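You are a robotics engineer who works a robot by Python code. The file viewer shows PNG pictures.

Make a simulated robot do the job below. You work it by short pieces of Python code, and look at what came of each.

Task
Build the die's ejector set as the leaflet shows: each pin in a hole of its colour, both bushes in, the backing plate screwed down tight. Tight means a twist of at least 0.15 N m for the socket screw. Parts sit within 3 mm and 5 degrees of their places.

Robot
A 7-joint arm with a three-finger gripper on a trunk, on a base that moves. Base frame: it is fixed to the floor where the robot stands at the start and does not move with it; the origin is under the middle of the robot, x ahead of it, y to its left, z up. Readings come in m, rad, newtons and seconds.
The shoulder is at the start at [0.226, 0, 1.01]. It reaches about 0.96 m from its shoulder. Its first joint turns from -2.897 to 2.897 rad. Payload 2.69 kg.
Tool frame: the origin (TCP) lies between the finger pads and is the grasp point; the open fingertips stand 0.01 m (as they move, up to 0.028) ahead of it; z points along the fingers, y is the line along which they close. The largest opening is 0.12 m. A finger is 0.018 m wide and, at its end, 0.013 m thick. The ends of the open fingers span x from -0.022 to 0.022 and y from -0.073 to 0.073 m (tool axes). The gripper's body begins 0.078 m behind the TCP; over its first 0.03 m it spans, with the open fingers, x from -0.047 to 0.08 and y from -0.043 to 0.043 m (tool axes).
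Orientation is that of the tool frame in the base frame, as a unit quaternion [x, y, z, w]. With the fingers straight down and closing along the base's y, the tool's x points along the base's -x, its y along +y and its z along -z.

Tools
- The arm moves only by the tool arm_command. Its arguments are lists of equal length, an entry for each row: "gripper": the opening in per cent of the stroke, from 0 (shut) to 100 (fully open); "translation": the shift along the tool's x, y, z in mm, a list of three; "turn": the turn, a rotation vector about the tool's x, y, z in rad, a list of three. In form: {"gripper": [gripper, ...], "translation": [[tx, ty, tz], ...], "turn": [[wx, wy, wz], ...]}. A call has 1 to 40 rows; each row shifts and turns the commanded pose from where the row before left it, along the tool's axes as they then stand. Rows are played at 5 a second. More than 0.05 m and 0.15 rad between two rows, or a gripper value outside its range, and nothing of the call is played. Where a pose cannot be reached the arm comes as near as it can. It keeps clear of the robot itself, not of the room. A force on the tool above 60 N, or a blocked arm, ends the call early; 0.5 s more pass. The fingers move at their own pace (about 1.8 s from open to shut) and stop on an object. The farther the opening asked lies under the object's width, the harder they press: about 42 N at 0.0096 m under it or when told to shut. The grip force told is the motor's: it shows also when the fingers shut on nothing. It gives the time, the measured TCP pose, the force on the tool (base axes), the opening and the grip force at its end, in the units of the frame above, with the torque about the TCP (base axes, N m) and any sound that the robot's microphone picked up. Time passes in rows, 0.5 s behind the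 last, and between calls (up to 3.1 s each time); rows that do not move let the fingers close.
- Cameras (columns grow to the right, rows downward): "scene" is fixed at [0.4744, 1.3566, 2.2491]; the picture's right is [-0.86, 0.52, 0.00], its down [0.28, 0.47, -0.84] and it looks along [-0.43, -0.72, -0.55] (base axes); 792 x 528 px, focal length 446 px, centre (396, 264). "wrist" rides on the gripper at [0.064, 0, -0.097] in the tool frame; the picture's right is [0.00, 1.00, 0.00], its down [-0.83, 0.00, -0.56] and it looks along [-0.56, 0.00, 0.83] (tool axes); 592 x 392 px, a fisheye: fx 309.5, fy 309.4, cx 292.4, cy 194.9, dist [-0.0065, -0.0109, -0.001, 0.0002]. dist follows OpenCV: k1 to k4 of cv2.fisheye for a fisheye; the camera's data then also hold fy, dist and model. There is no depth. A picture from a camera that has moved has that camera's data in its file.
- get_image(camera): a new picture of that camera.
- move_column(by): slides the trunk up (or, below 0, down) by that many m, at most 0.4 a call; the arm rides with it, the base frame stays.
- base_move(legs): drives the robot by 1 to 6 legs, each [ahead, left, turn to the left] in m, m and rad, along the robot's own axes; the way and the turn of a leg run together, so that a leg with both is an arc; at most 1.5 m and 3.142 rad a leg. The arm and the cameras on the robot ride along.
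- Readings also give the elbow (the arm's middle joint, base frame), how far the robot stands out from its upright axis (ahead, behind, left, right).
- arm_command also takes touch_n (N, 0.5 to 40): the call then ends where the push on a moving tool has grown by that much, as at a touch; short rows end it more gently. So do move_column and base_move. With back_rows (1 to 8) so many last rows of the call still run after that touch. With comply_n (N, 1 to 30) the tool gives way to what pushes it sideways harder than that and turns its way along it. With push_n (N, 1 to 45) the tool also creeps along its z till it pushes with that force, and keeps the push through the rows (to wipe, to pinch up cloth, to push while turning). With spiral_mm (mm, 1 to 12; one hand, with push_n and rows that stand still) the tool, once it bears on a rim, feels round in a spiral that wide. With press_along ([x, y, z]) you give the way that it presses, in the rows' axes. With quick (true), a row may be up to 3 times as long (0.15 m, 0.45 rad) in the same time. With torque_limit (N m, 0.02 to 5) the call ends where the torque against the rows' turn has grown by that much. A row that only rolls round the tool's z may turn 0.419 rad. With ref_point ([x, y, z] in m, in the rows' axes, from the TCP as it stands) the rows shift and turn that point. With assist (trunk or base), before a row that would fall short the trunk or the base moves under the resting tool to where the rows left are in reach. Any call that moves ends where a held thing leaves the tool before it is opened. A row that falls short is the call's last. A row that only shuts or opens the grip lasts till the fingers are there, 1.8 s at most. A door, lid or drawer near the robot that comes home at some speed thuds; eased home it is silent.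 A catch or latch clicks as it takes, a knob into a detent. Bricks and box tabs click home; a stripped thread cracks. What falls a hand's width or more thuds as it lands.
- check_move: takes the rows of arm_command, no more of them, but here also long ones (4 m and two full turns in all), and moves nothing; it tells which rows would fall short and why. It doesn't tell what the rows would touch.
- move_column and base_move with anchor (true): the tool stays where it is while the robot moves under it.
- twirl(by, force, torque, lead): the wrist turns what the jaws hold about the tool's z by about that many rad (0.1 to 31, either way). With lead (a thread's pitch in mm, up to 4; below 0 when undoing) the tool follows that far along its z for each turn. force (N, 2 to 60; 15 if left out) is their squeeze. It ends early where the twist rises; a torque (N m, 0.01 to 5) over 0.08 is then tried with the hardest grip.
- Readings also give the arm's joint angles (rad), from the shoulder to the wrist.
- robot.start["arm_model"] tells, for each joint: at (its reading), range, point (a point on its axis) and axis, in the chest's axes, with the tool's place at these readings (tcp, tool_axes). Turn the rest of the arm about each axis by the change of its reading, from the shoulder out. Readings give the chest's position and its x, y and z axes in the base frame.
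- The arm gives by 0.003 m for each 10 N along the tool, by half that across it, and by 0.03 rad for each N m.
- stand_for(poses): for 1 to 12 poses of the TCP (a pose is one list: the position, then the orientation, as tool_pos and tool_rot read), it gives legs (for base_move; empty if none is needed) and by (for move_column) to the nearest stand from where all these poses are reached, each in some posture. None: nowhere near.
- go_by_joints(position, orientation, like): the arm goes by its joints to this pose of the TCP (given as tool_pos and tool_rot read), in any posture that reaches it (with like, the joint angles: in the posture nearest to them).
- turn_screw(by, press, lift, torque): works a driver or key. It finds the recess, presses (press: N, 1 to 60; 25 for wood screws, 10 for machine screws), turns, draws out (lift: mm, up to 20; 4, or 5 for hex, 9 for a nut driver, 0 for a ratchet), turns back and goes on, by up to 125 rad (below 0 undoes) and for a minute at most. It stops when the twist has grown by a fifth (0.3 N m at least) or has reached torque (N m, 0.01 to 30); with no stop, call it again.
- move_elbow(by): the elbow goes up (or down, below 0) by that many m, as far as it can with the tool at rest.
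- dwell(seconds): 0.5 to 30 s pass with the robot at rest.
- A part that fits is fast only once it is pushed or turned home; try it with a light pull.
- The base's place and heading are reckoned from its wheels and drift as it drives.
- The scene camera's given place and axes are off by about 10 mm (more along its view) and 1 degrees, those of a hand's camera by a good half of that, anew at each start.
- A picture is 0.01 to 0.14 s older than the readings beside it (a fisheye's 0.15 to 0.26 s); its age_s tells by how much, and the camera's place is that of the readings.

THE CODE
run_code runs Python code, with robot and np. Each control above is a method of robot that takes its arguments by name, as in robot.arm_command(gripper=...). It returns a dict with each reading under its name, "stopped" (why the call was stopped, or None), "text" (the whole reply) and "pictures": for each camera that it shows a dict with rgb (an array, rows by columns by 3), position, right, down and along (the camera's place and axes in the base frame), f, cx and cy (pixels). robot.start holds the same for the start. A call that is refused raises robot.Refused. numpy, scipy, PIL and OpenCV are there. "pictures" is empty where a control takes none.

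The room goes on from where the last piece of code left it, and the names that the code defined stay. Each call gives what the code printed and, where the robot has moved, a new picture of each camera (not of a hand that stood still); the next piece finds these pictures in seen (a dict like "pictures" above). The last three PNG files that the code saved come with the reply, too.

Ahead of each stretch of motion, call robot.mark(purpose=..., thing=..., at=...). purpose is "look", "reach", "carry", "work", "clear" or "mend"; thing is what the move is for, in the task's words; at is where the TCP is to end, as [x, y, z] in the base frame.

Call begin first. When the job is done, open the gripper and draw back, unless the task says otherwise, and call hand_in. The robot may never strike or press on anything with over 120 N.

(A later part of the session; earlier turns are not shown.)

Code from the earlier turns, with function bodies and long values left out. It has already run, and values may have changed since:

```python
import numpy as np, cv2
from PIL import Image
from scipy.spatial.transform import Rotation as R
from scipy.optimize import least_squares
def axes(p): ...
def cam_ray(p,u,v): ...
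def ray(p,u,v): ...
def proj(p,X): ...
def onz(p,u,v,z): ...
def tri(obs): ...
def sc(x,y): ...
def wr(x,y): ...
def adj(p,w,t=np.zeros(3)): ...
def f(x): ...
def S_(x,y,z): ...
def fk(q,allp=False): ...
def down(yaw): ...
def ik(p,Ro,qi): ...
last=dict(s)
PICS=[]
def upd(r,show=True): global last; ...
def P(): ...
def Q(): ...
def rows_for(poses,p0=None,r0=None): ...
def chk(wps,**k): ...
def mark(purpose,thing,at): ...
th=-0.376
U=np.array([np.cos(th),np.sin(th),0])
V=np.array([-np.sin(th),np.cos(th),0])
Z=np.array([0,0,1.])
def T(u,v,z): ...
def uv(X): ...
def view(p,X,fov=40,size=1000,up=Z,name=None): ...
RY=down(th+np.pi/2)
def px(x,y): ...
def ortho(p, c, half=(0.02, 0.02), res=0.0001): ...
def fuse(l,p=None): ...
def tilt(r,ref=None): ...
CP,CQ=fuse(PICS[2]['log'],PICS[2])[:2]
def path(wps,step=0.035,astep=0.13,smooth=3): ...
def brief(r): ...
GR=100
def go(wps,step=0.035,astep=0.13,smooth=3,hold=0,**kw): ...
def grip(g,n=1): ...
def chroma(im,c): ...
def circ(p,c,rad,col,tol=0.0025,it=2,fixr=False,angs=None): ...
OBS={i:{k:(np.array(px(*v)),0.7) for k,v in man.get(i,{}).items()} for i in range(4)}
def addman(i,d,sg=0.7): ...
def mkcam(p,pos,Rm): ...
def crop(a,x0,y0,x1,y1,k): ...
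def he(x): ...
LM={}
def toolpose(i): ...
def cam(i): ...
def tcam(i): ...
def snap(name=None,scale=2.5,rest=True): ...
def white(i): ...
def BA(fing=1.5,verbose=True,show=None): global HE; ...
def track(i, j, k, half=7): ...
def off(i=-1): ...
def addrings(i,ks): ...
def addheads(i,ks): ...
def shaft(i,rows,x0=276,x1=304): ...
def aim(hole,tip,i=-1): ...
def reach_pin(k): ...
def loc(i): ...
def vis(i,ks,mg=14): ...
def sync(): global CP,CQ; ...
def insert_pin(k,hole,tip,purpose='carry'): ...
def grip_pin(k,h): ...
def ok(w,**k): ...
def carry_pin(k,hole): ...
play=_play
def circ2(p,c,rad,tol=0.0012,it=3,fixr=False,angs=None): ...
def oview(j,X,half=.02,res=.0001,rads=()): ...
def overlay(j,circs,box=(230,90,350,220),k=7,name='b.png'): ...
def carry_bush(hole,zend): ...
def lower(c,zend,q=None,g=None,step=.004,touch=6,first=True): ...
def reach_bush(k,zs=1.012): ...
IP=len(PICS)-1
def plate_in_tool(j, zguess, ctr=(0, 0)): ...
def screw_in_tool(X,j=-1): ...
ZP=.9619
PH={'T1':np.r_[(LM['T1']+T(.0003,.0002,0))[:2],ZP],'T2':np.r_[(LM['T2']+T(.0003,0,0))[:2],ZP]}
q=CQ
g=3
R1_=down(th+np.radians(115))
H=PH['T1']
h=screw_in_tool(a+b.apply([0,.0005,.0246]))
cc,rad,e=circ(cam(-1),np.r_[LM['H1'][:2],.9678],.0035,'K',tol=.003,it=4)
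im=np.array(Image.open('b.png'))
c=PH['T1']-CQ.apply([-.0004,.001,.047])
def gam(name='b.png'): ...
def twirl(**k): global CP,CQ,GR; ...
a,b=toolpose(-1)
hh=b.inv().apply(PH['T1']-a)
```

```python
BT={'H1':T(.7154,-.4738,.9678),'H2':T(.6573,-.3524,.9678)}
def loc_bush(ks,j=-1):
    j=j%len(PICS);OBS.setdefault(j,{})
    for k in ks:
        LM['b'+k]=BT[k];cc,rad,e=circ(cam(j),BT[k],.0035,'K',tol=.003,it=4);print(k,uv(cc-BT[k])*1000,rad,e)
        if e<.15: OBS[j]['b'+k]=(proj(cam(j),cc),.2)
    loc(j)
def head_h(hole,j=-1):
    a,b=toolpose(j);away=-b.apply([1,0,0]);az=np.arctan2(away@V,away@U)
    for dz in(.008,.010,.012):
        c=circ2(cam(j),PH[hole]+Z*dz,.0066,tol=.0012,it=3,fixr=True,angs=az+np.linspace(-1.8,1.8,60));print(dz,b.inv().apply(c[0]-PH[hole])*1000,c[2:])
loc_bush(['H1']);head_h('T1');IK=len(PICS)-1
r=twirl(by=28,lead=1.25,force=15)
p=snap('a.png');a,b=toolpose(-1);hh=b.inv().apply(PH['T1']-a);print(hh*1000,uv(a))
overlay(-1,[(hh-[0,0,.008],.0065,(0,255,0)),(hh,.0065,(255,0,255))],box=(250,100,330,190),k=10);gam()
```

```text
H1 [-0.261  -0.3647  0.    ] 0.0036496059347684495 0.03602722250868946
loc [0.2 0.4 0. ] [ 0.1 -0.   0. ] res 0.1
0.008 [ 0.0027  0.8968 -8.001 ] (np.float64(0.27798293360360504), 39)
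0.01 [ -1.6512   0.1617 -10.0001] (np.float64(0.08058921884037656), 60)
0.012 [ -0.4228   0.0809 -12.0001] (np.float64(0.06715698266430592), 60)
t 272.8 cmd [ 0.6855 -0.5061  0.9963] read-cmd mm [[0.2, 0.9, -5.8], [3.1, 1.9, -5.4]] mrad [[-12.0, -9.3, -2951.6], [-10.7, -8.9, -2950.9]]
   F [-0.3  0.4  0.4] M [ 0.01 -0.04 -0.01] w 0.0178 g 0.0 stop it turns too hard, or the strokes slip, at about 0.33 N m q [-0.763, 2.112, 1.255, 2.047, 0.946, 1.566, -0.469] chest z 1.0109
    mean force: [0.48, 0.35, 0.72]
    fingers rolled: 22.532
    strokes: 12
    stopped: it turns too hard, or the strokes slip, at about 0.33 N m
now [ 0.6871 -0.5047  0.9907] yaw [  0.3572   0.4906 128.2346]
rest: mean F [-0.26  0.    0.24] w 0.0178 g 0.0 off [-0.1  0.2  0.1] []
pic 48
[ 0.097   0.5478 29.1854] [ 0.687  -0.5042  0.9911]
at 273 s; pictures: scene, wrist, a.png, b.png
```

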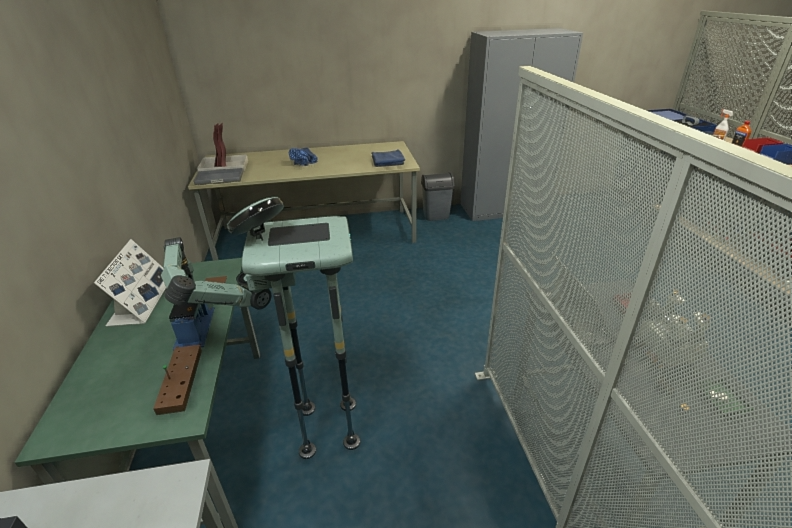

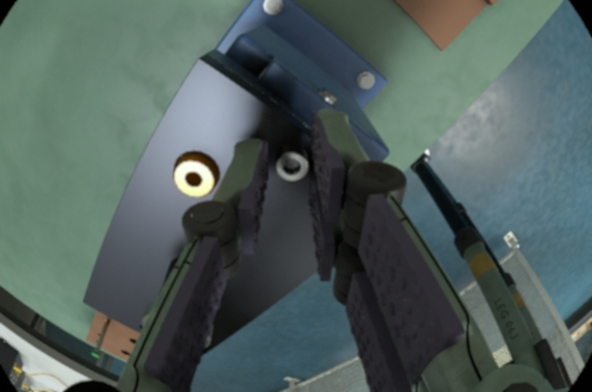

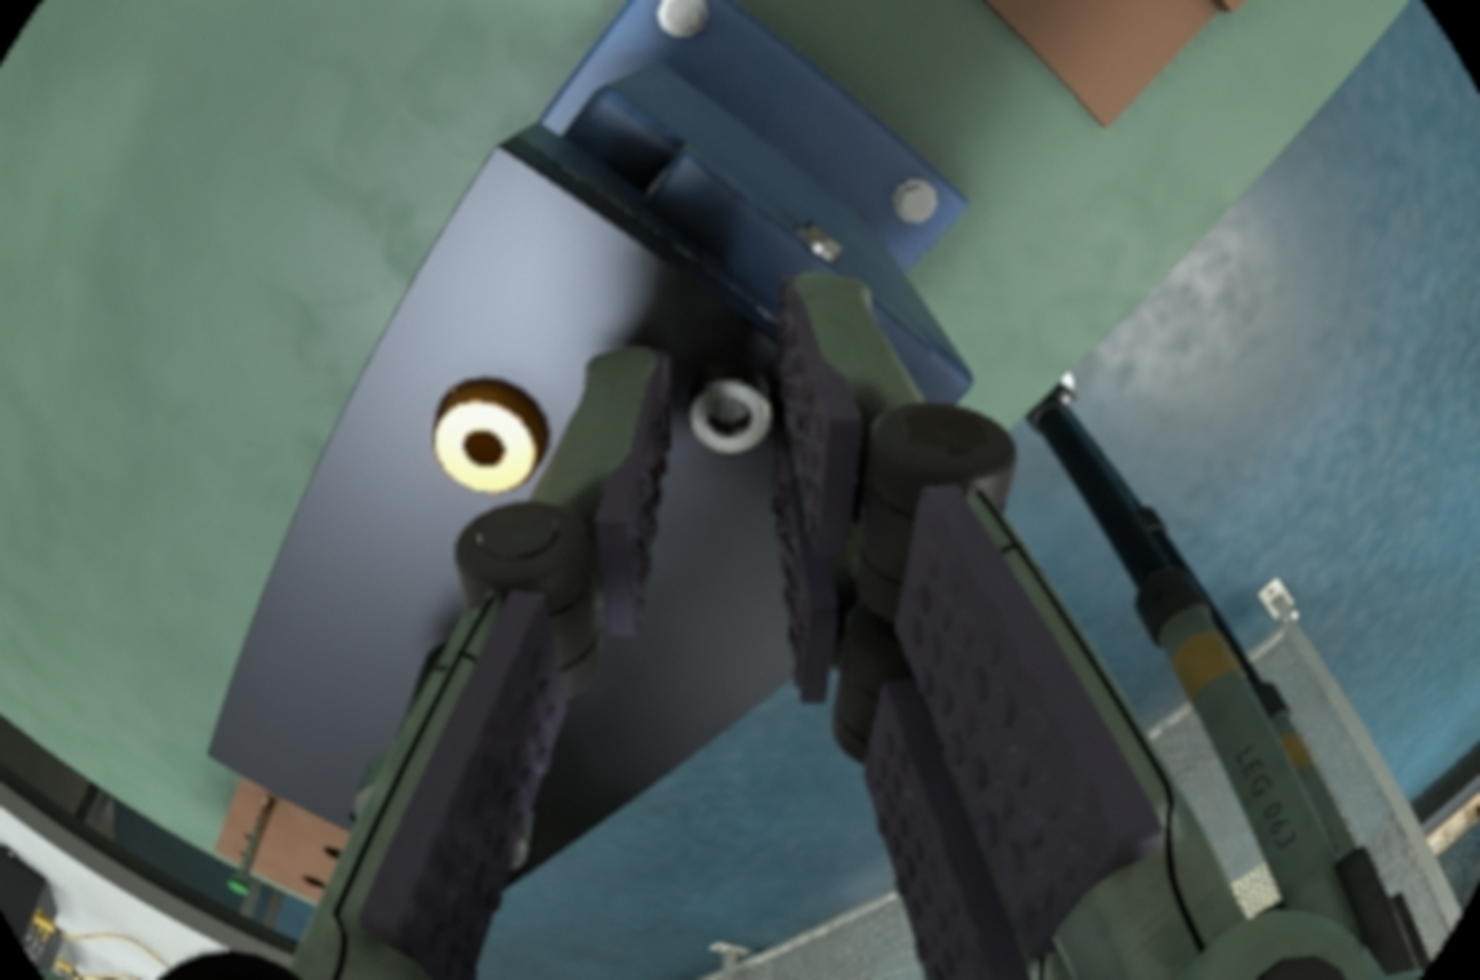

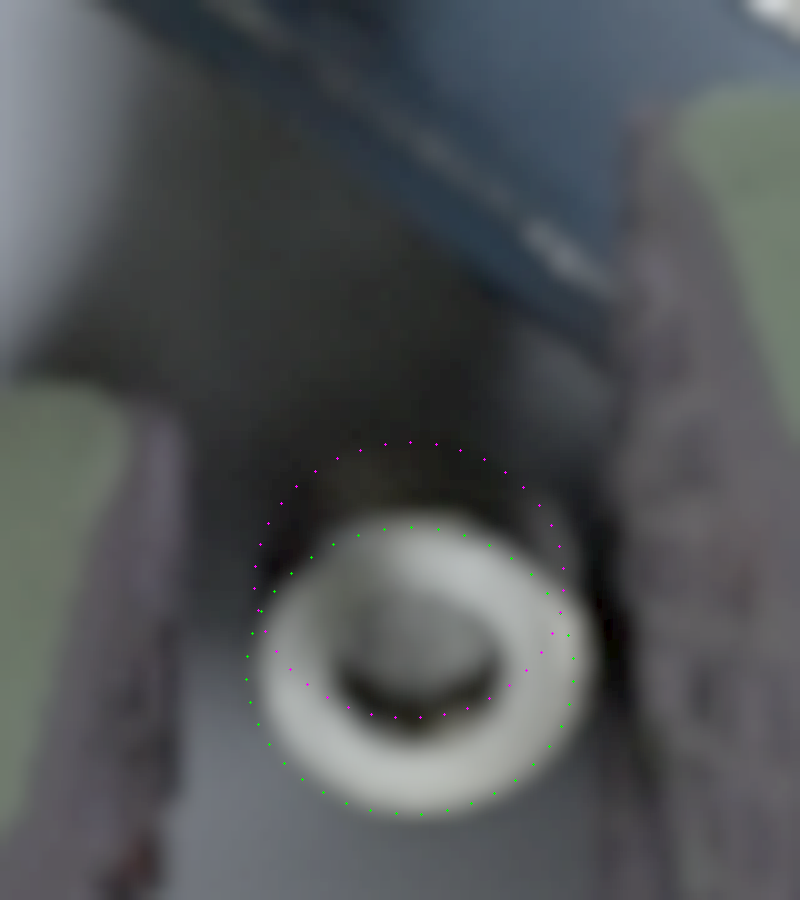

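```python
loc_bush(['H1']);head_h('T1');sync();IS1=len(PICS)-1
t=LM['s2']+T(.0004,0,.036);g=24;q=CQ
mark('reach','socket screw',t-Z*.0115)
go([(CP+Z*.012,q,GR,.012),(np.r_[CP[:2],1.058],q,g,.025),(T(.675,-.36,1.058),R.concatenate([q,RY,RY]).mean(),g,.04),(T(.655,-.24,1.03),RY,g,.04),(np.r_[t[:2],.945],RY,g,.04),(t,RY,g,.025)])
p=snap();h=screw_in_tool(LM['s2'])
overlay(-1,[(h,.0065,(0,255,0))],box=(240,100,340,200),k=6)
```

```text
H1 [-0.4093 -0.1028  0.    ] 0.003540373339088125 0.045859368201137854
loc [0.4 0.1 0. ] [ 0. -0. -0.] res 0.1
0.008 [ 0.6136  0.2048 -7.9977] (np.float64(0.11970794334472713), 60)
0.01 [ 1.8458  0.198  -9.9959] (np.float64(0.1685089947934021), 60)
0.012 [  2.8019  -0.3203 -11.9987] (np.float64(0.033211631568345064), 29)
t 277.5 cmd [ 0.6453 -0.0928  0.881 ] read-cmd mm [[-0.7, -0.8, 0.7], [-0.1, 0.6, 0.7]] mrad [[-1.1, -1.7, 6.2], [0.2, -0.8, 6.0]]
   F [0.7 0.5 0.1] M [ 0.   -0.01  0.02] w 0.0283 g 0.1 stop None q [-1.803, 1.742, 1.36, 2.164, 1.311, 1.646, 1.176] chest z 1.0122
rest: mean F [0.18 0.17 0.57] w 0.0283 g 0.0 off [-0.3 -0.4  1.2] []
pic 49
head in tool [-1.1787 -0.7133 37.0886] (0.0065, np.float64(0.11621592226801918)) [ 0.6455 -0.0921  0.845 ]
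at 278 s; pictures: scene, wrist, b.png
```

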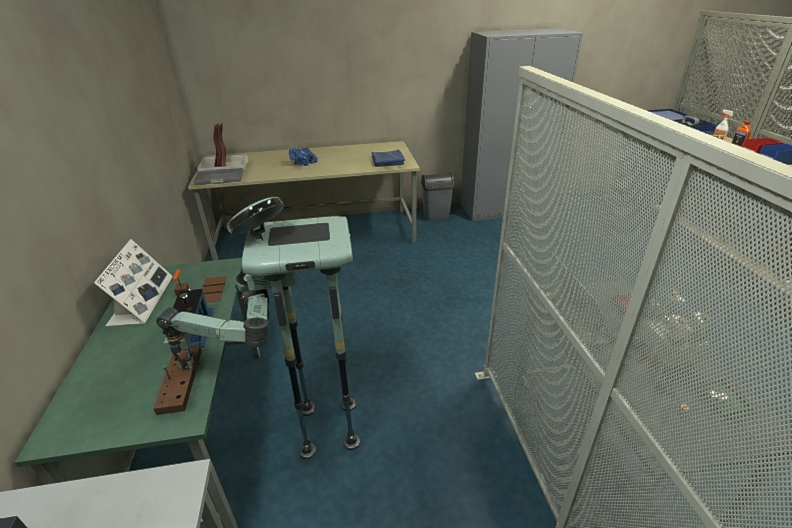

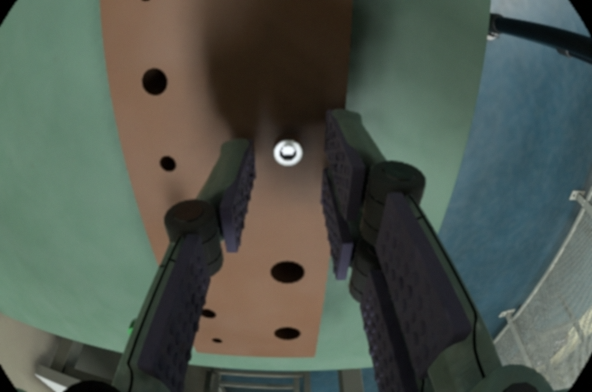

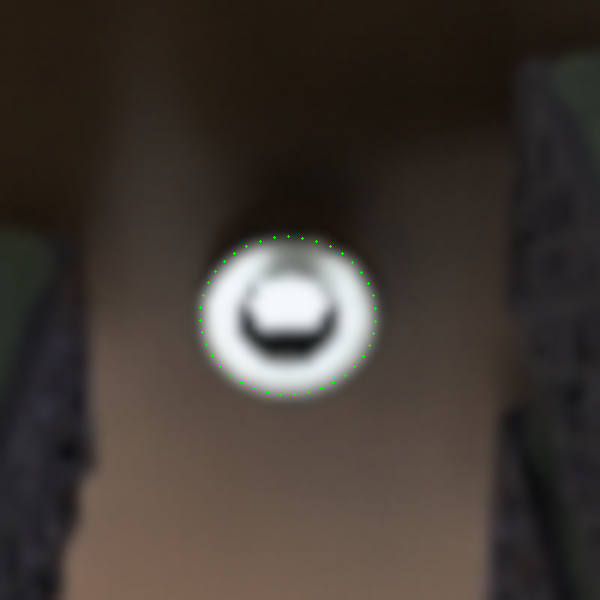

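```python
sync();q=CQ;t=CP+q.apply(h-[0,.0006,.0248])
go([(t,q,24)],step=.007,smooth=2)
g=3;grip(g)
assert last['grip_force']>15 and last['width']>.008
R2_=down(th+np.radians(110));H=PH['T2'];a=CP.copy();t=H-R2_.apply([0,.001,0])
mark('carry','socket screw',H+Z*.036)
go([(a+Z*.028,q,g,.012),(T(.655,-.14,.97),RY,g,.03),(T(.675,-.25,1.04),R2_,g,.035),(np.r_[t[:2],1.035],R2_,g,.025),(np.r_[t[:2],1.014],R2_,g,.008)])
p=snap();loc_bush(['H2']);a,b=toolpose(-1)
hh=b.inv().apply(H-a);print(hh*1000,tilt(b,R2_))
overlay(-1,[((0,.001,.0248),.0065,(0,255,0)),(hh,.0045,(255,0,255)),((0,.001,.0455),.004,(0,255,255))],box=(250,100,330,190),k=10);gam()
```

```text
t 278.9 cmd [ 0.6461 -0.092   0.8698] read-cmd mm [[-0.7, 1.4, -1.7], [0.5, 1.0, -0.5]] mrad [[0.1, 0.2, 0.4], [2.0, 0.3, -0.1]]
   F [0.7 0.3 0.6] M [0.   0.02 0.01] w 0.0283 g 0.0 stop None q [-1.801, 1.728, 1.388, 2.169, 1.339, 1.63, 1.176] chest z 1.0122
t 280.3 cmd [ 0.6461 -0.092   0.8698] read-cmd mm [[-0.0, 0.3, -0.4], [0.4, 0.9, 0.3]] mrad [[0.1, 0.1, -4.0], [1.3, 0.7, -5.5]]
   F [-0.1 -0.6  3.6] M [0.01 0.01 0.  ] w 0.0111 g 23.8 stop None q [-1.801, 1.728, 1.386, 2.168, 1.337, 1.632, 1.182] chest z 1.0122
    mean force: [0.15, -0.19, 0.84]
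t 284.0 cmd [ 0.6867 -0.3207  1.014 ] read-cmd mm [[0.4, 0.5, -0.2], [0.3, 0.7, -0.7]] mrad [[2.5, 5.5, -4.2], [3.7, 5.5, -4.6]]
   F [ 0.4  0.1 -0.3] M [-0.01 -0.04 -0.01] w 0.0111 g 23.4 stop None q [-1.262, 1.967, 1.077, 2.117, 0.967, 1.751, 0.216] chest z 1.0124
rest: mean F [ 0.27  0.36 -0.16] w 0.0111 g 22.6 off [ 0.4  0.6 -0.3] []
pic 50
H2 [0.3408 1.2778 0.    ] 0.003608502632800118 0.024976451381915517
loc [-0.3 -1.2 -0. ] [-0.1  0.1  0.1] res 0.2
[-0.0295  0.3116 51.3226] [ 0.0032  0.0051 -0.0046]
at 285 s; pictures: scene, wrist, b.png
```

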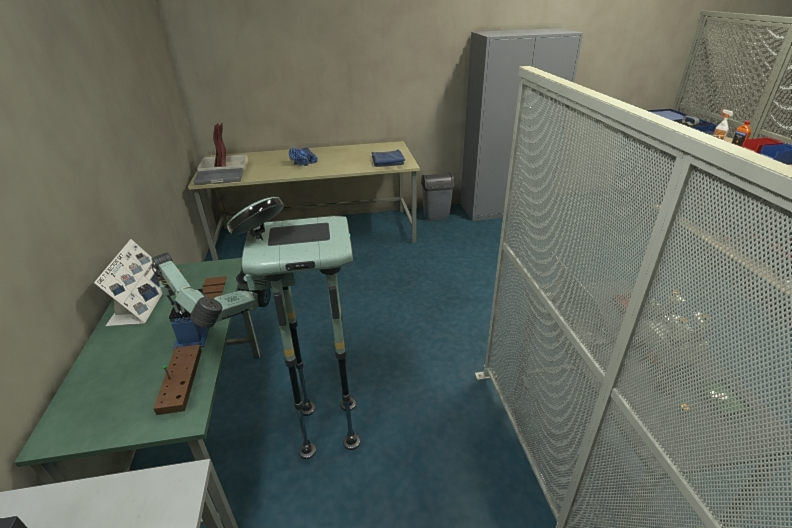

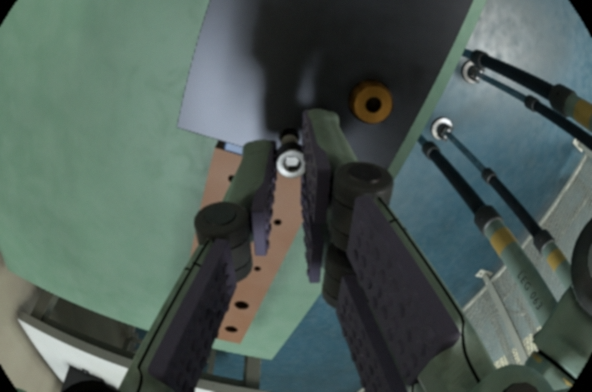

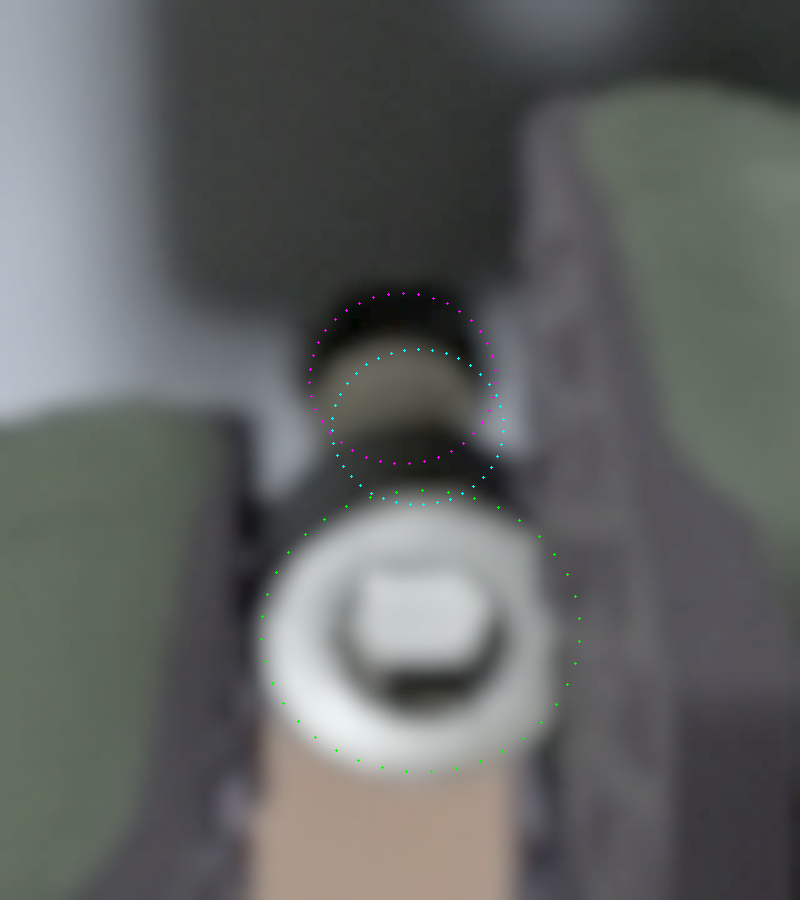

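```python
sync();q=CQ;c0=CP.copy();d=q.apply([.0004,-.0011,0]);ps=[]
zs=np.linspace(CP[2],.9945,9)[1:]
for z in zs: ps.append((np.r_[(c0+d*np.clip((1.0055-z)/.005,0,1))[:2],z],q,GR))
r=play(ps,touch_n=4)
p=snap();loc_bush(['H2']);a,b=toolpose(-1);hh=b.inv().apply(PH['T2']-a);print(hh*1000,uv(a))
overlay(-1,[((0,.001,.0248),.0065,(0,255,0)),(hh,.0045,(255,0,255))],box=(250,100,330,190),k=10);gam()
```

```text
t 286.7 cmd [ 0.6875 -0.3211  0.9945] read-cmd mm [[-0.9, 0.7, 3.7], [-0.1, 1.3, 3.9]] mrad [[1.9, 1.4, 0.4], [1.4, 3.3, 1.0]]
   F [0.2 0.5 0. ] M [ 0.06  0.04 -0.02] w 0.0108 g 22.4 stop stopped in row 8: the force on the tool changed by as much as was asked; the commanded pose now lies on the row's line, as far along as the tool got q [-1.262, 1.951, 1.105, 2.142, 0.991, 1.73, 0.209] chest z 1.0124
    stopped in row 8: the force on the tool changed by as much as was asked; the commanded pose now lies on the row's line, as far along as the tool got
   resync [ 0.687  -0.3202  0.9983]
rest: mean F [-1.18  2.03  0.3 ] w 0.0108 g 22.7 off [-0.  -0.1  0.1] []
pic 51
H2 [-0.492   1.5465  0.    ] 0.0036366627018052005 0.047462077240481
loc [ 0.4 -1.5 -0.1] [-0.1 -0.   0.1] res 0.2
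[-0.2794  1.0125 36.2676] [ 0.6869 -0.3212  0.9982]
at 287 s; pictures: scene, wrist, b.png
```

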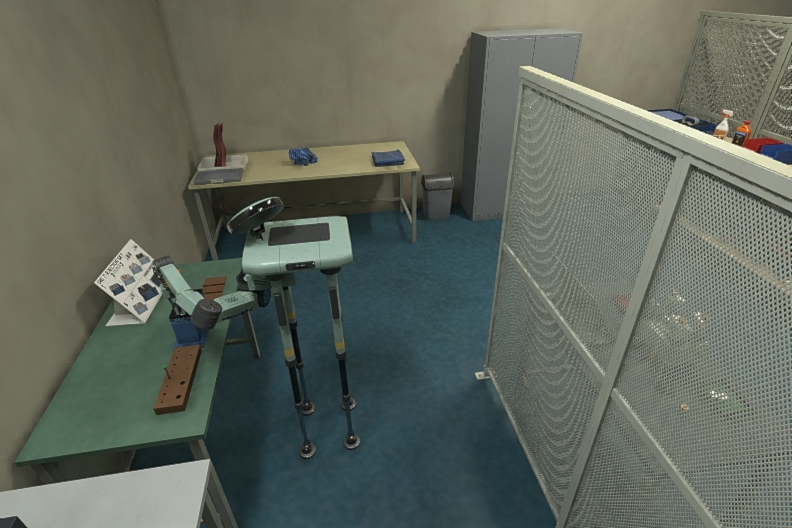

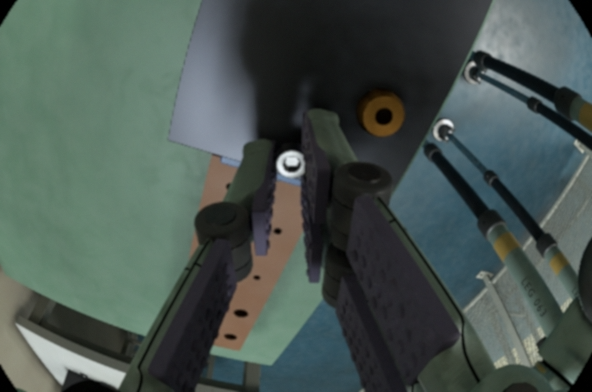

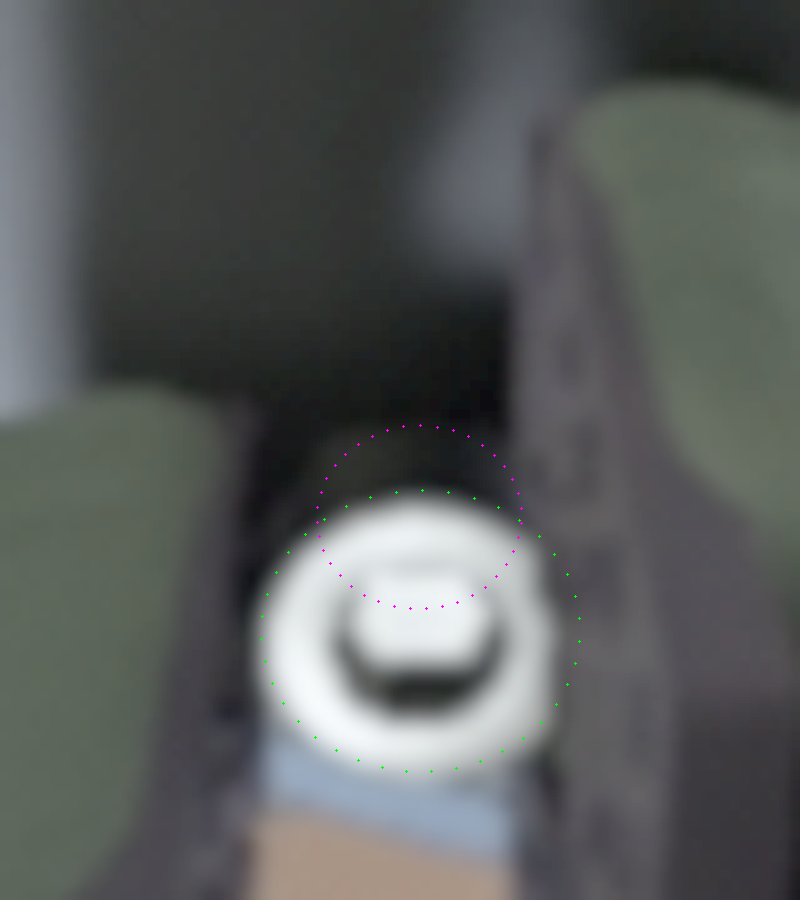

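```python
sync()
mark('work','socket screw',CP-Z*.005)
play([(CP-Z*.001,CQ,GR)])
r=twirl(by=30,lead=1.25,force=15)
p=snap('a.png');a,b=toolpose(-1);hh=b.inv().apply(PH['T2']-a);print(hh*1000,uv(a))
overlay(-1,[(hh-[0,0,.008],.0065,(0,255,0)),(hh,.0065,(255,0,255))],box=(250,100,330,190),k=10);gam()
```

```text
t 287.6 cmd [ 0.6869 -0.3212  0.9972] read-cmd mm [[-0.4, 0.7, 1.0], [0.6, 1.0, 1.4]] mrad [[-0.5, -0.4, 0.9], [0.0, 0.0, -0.1]]
   F [-1.6  4.2  3.2] M [ 0.04  0.1  -0.04] w 0.0108 g 22.4 stop None q [-1.262, 1.951, 1.103, 2.145, 0.995, 1.728, 0.208] chest z 1.0125
t 348.1 cmd [ 0.6869 -0.3212  0.9972] read-cmd mm [[-2.4, -1.1, -5.0], [-2.3, -1.1, -3.7]] mrad [[5.5, 17.0, -2639.8], [2.2, 17.3, -2640.6]]
   F [-0.2  0.5  0.5] M [ 0.02 -0.05  0.03] w 0.0172 g 0.0 stop None q [-1.091, 1.663, 0.965, 2.161, 1.131, 2.011, 2.672] chest z 1.0108
    mean force: [-0.62, 0.16, -0.53]
    fingers rolled: 17.279
    strokes: 11
now [ 0.6845 -0.3223  0.9928] yaw [  0.5205  -0.2686 -41.5668]
rest: mean F [ 0.05 -0.1  -0.37] w 0.0172 g 0.0 off [ 0.   0.5 -0. ] []
pic 52
[ 0.0869  1.0632 30.829 ] [ 0.685  -0.3222  0.9927]
at 349 s; pictures: scene, wrist, a.png, b.png
```

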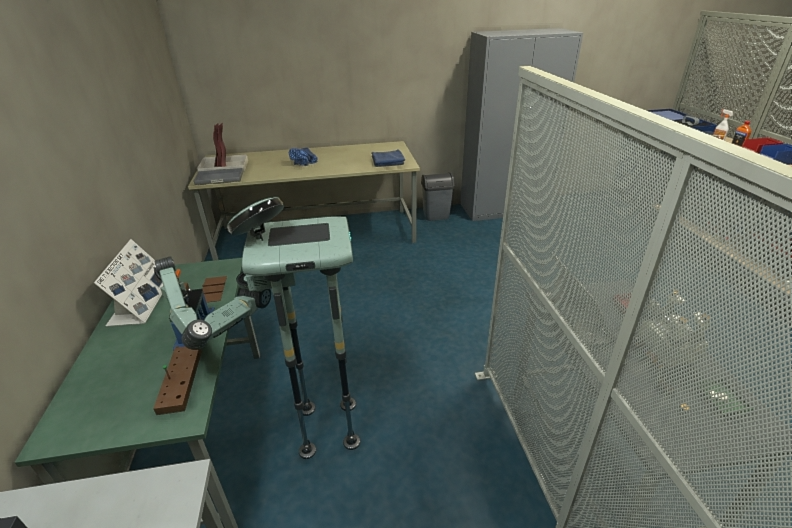

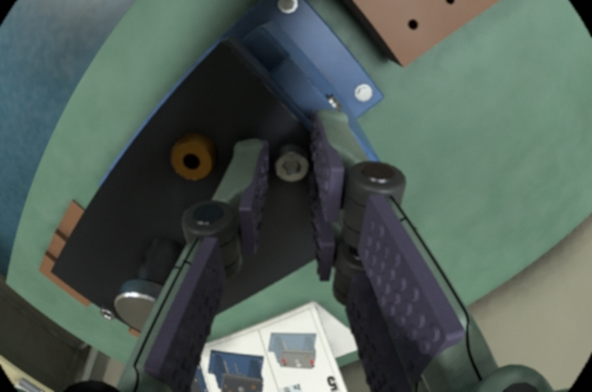

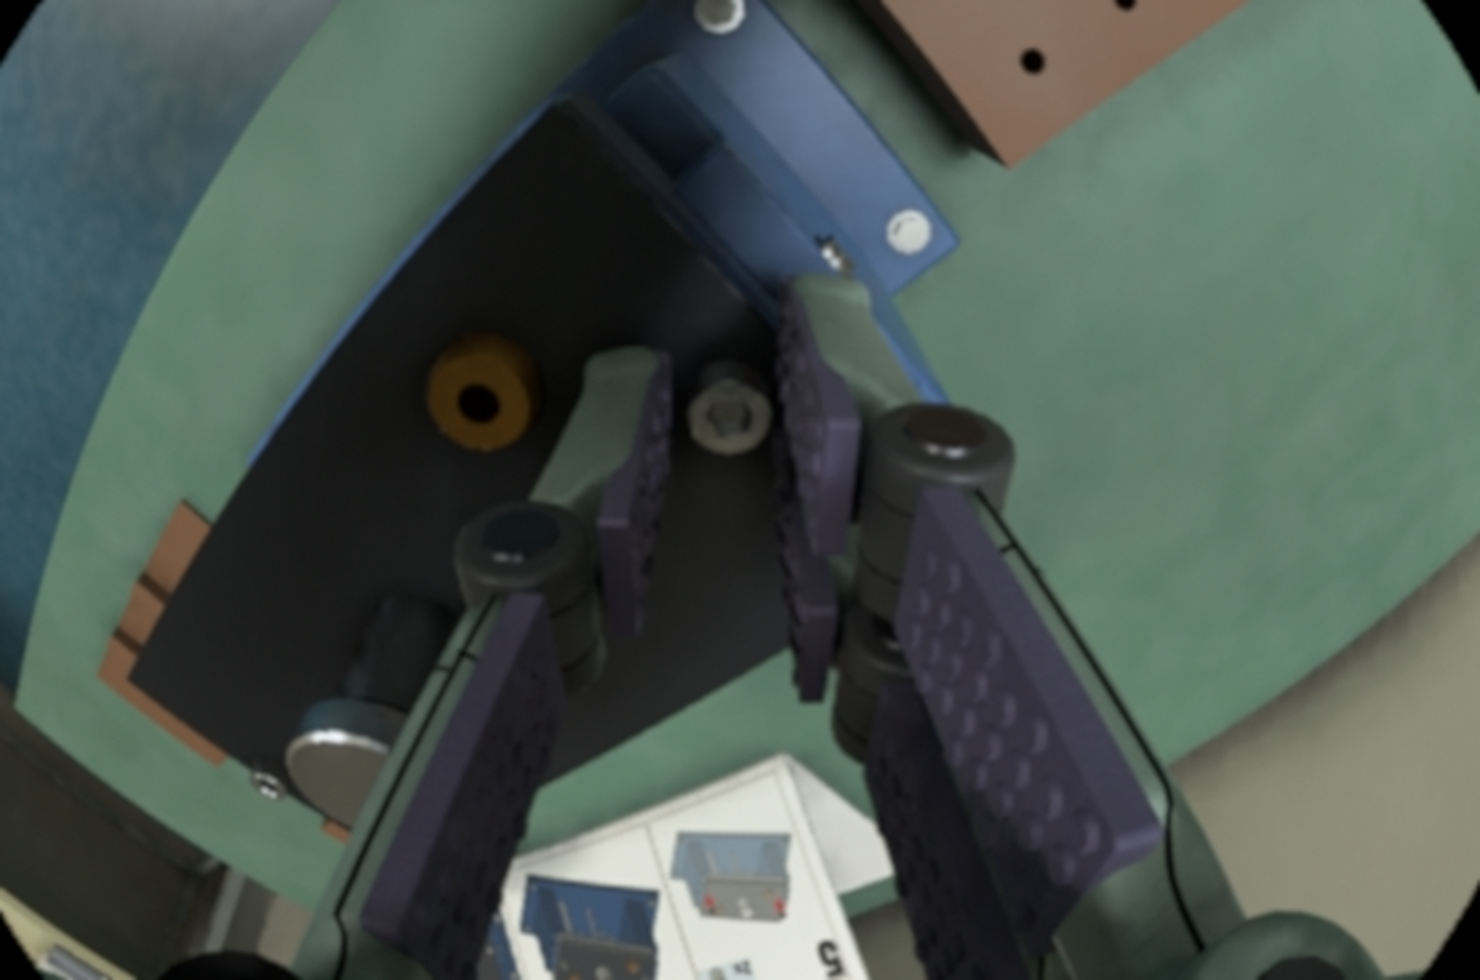

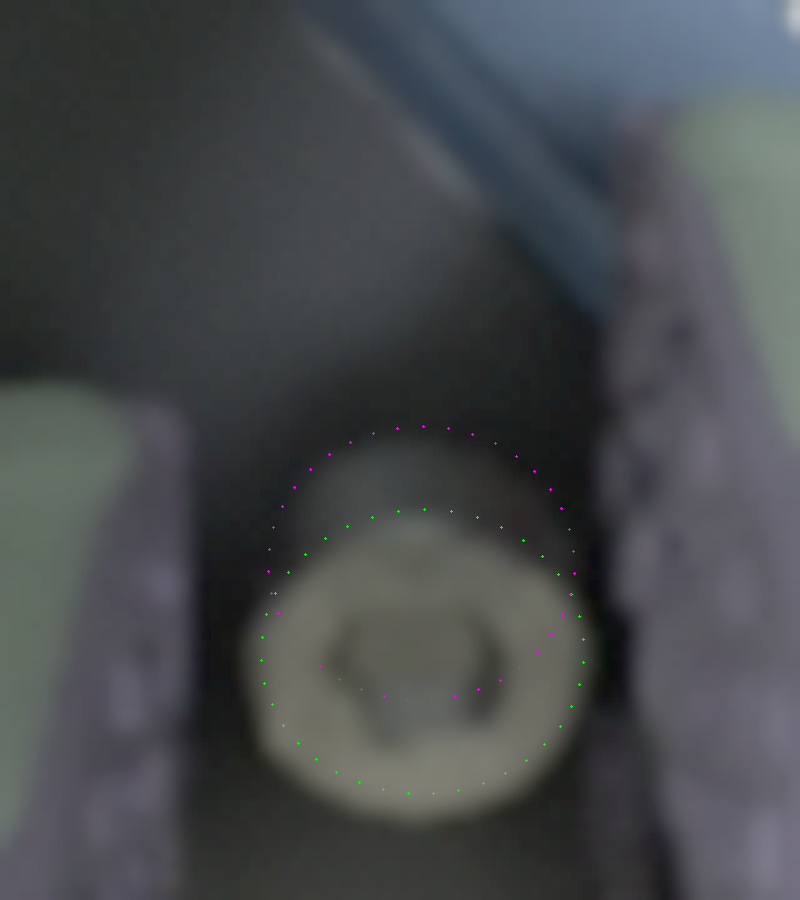

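```python
loc_bush(['H2']);head_h('T2');sync()
play([(CP+Z*.001,CQ,GR)])
r=twirl(by=14,lead=1.25,force=15)
p=snap('a.png');a,b=toolpose(-1);hh=b.inv().apply(PH['T2']-a);print(hh*1000,uv(a))
overlay(-1,[(hh-[0,0,.008],.0065,(0,255,0)),(hh,.0065,(255,0,255))],box=(250,100,330,190),k=10);gam()
```

```text
H2 [-0.3826  0.4973  0.    ] 0.0036405095588079145 0.03450732431593768
loc [ 0.3 -0.4  0.2] [-0.1 -0.   0.1] res 0.1
0.008 [-1.5304 -0.2116 -8.0051] (np.float64(0.07556303502484596), 60)
0.01 [ -0.2896  -0.2412 -10.0034] (np.float64(0.0792763691092954), 60)
0.012 [  0.9365  -0.2905 -12.002 ] (np.float64(0.07704609618050752), 60)
t 349.2 cmd [ 0.6853 -0.3225  0.9939] read-cmd mm [[-1.3, 1.3, -0.2], [-0.7, 0.7, 0.7]] mrad [[0.5, -0.3, 1.1], [2.0, 1.4, -0.5]]
   F [1.  0.7 0.1] M [ 0.01 -0.02  0.01] w 0.0172 g 0.1 stop None q [-1.105, 1.686, 0.976, 2.159, 1.122, 1.99, 2.683] chest z 1.0109
t 399.3 cmd [ 0.6853 -0.3225  0.9939] read-cmd mm [[1.1, 0.7, -3.2], [0.8, 0.1, -1.7]] mrad [[8.9, -10.0, 1131.3], [8.5, -8.2, 1132.5]]
   F [-0.4  0.2  0.6] M [ 0.03 -0.01 -0.02] w 0.0172 g 0.0 stop it turns too hard, or the strokes slip, at about 0.29 N m q [-1.157, 1.782, 1.037, 2.155, 1.086, 1.894, 1.602] chest z 1.0109
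    mean force: [-0.03, -0.3, 0.74]
    fingers rolled: 7.889
    strokes: 11
    stopped: it turns too hard, or the strokes slip, at about 0.29 N m
now [ 0.6863 -0.3221  0.9914] yaw [ 1.0588 -0.5065 23.4083]
rest: mean F [-0.14  0.04  0.14] w 0.0172 g 0.1 off [-0.  -0.1  0. ] []
pic 53
[ 0.1576  0.8169 29.497 ] [ 0.6863 -0.3223  0.9914]
at 400 s; pictures: scene, wrist, a.png, b.png
```

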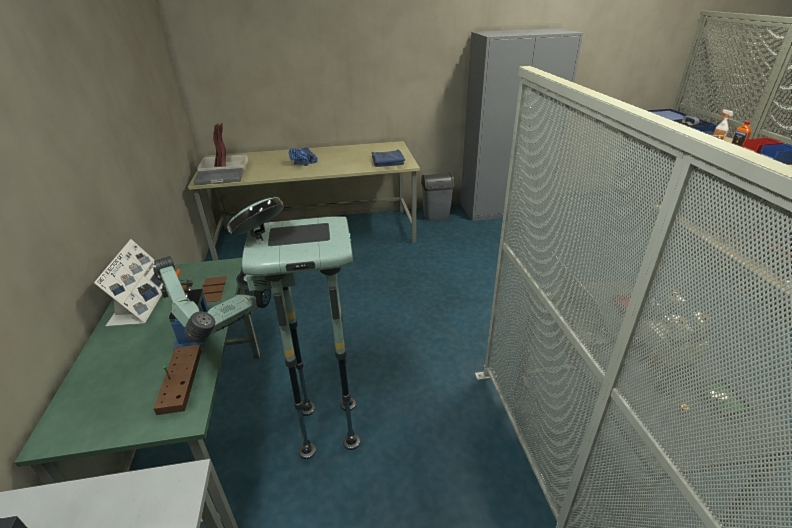

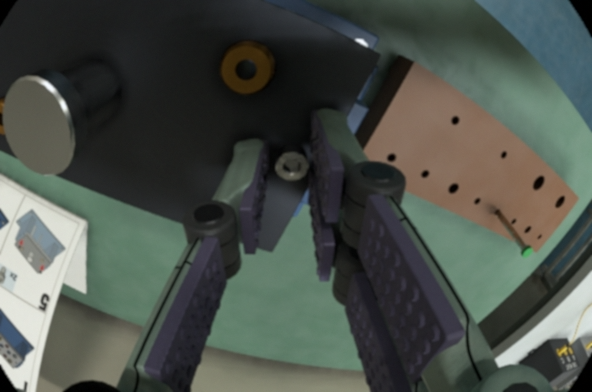

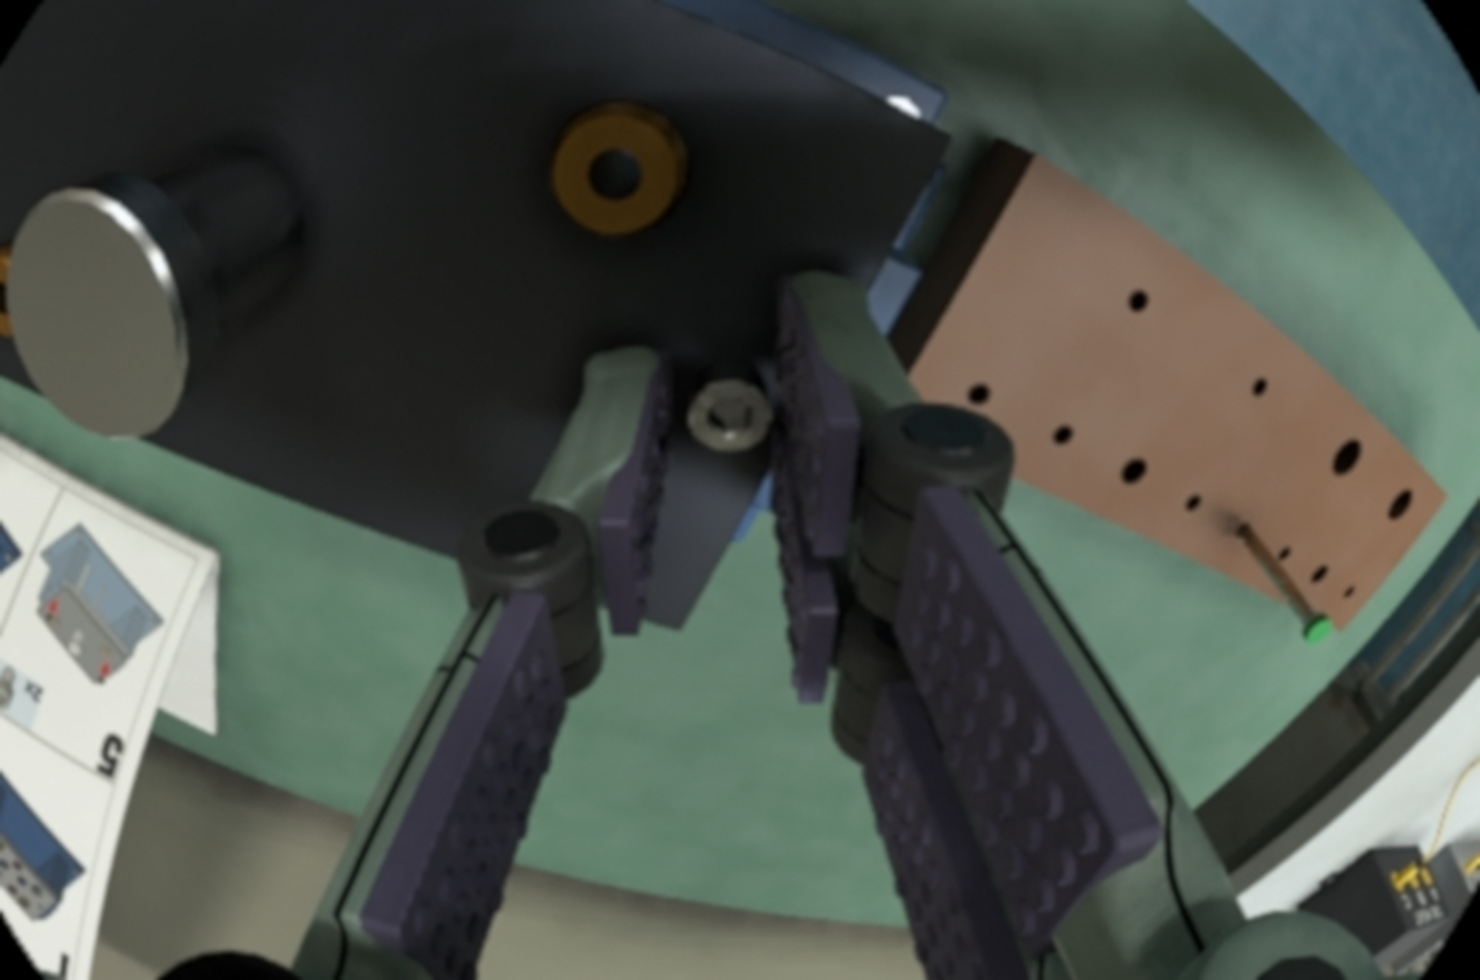

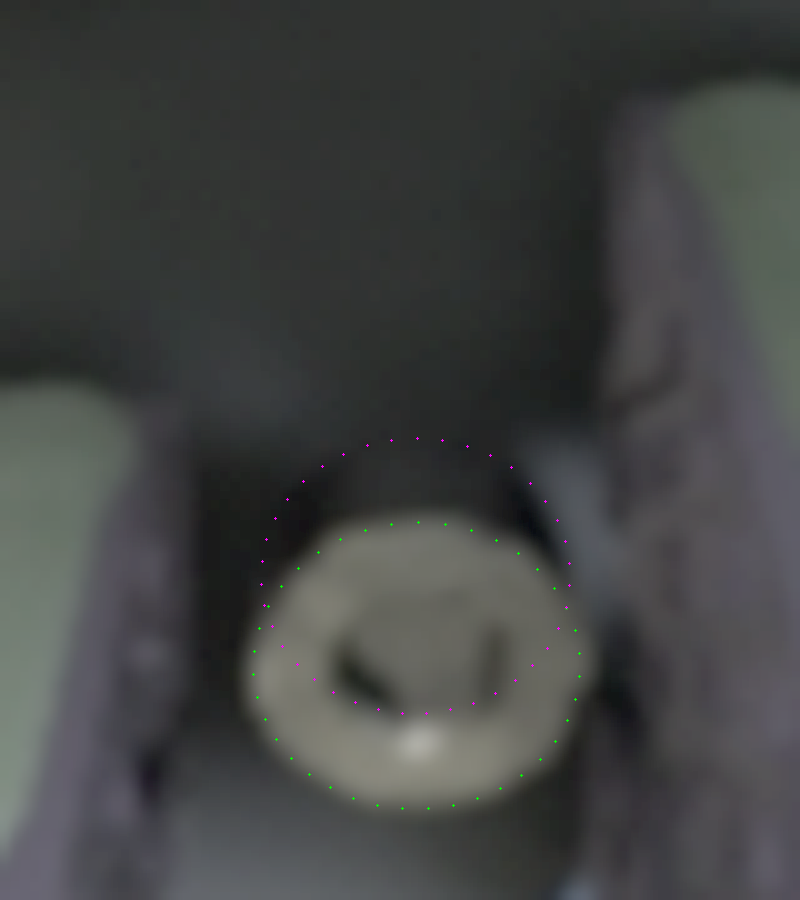

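```python
loc_bush(['H2']);head_h('T2');sync();IS2=len(PICS)-1
from scipy.spatial import ConvexHull
def orange_pts(j,X):
    p=PICS[j];k=4;im=cv2.resize(p['rgb'],None,fx=k,fy=k,interpolation=cv2.INTER_CUBIC).astype(float)
    m=((im[...,0]-im[...,1])>0.2*im[...,0]+5)&(im[...,2]<.55*im[...,0])&(im[...,0]>70)
    n,lab=cv2.connectedComponents(m.astype(np.uint8));u=((proj(cam(j),X)+.5)*k).astype(int);l=lab[u[1],u[0]]
    if l==0: return None
    c=max(cv2.findContours((lab==l).astype(np.uint8),cv2.RETR_EXTERNAL,cv2.CHAIN_APPROX_NONE)[0],key=len)[::4,0]
    return (c+.5)/k-.5
sph=np.array([[np.cos(a)*np.cos(e),np.sin(a)*np.cos(e),np.sin(e)] for a in np.linspace(0,2*np.pi,12,endpoint=False) for e in np.linspace(-np.pi/2,np.pi/2,7)])
def boxpts(x):
    rr=.004;c=np.array([[i,j,k] for i in(-1,1) for j in(-1,1) for k in(-1,1)])*(x[4:7]-rr)
    pts=R.from_euler('z',x[3]+th).apply((c[:,None]+sph*rr).reshape(-1,3));return pts+T(*x[:3])
def fit_handle(js,x0,fix=None):
    Ps={j:orange_pts(j,T(*x0[:3])) for j in js};Cs={j:cam(j) for j in js}
    def f(x):
        r=[]
        for j in js:
            if Ps[j] is None: continue
            E=ConvexHull(proj(Cs[j],boxpts(x))).equations;r.append((Ps[j]@E[:,:2].T+E[:,2]).max(1))
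        if fix is not None: r.append((x-x0)[fix]*1e5)
        return np.concatenate(r)
    o=least_squares(f,x0,x_scale=[.001]*3+[.02]+[.001]*3,loss='cauchy',f_scale=1);print(o.x,np.median(np.abs(o.fun)),[j for j in js if Ps[j] is None]);return o.x
KX=fit_handle([0,1,IK,IP],np.array([.817,-.743,.92,0,.009,.045,.011]))
```

```text
H2 [-0.4007  0.7101  0.    ] 0.003744817737461154 0.04506456051178612
loc [ 0.4 -0.7  0.1] [-0.1 -0.   0.1] res 0.1
0.008 [ 0.1112 -0.7124 -8.0161] (np.float64(0.09801522887288644), 60)
0.01 [  1.3273  -0.6939 -10.0229] (np.float64(0.07711127648646161), 60)
0.012 [ -0.6982  -0.0663 -11.9998] (np.float64(0.38452576298457414), 43)
[ 0.8167 -0.7419  0.9166  0.0118  0.0089  0.0435  0.0101] 0.39271193981716124 []
at 400 s; pictures: none, as the robot has not moved
```

```python
KC=T(*KX[:3]);q=CQ;g=35
mark('reach','hex key',KC+Z*.011)
go([(CP+Z*.014,q,GR,.012),(np.r_[CP[:2],1.055],q,g,.025),(T(.73,-.47,1.058),down(th+np.radians(55)),g,.04),(T(.805,-.72,1.01),RY,g,.04),(KC+Z*.052,RY,g,.025)])
p=snap('a.png');j=len(PICS)-1
x=fit_handle([j],KX,fix=[2])
Image.fromarray(oview(j,T(.817,-.7425,.843),.05,.0001)).save('b.png')
```

```text
t 403.9 cmd [ 0.8167 -0.7419  0.9686] read-cmd mm [[-1.1, 0.8, -0.8], [-2.2, 0.6, 0.6]] mrad [[-0.5, 2.8, -1.0], [2.4, 2.0, -3.1]]
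   F [ 0.6 -0.1  0. ] M [0.02 0.01 0.01] w 0.042 g 0.1 stop None q [0.115, 1.958, 1.611, 1.129, 1.201, 1.702, 0.314] chest z 1.0113
rest: mean F [-0.17  0.11 -0.13] w 0.042 g 0.1 off [-1.5  0.3 -0.3] []
pic 54
[ 0.8174 -0.7434  0.9166 -0.0004  0.0087  0.0431  0.0137] 0.5019233005752142 []
at 404 s; pictures: scene, wrist, a.png, b.png
```

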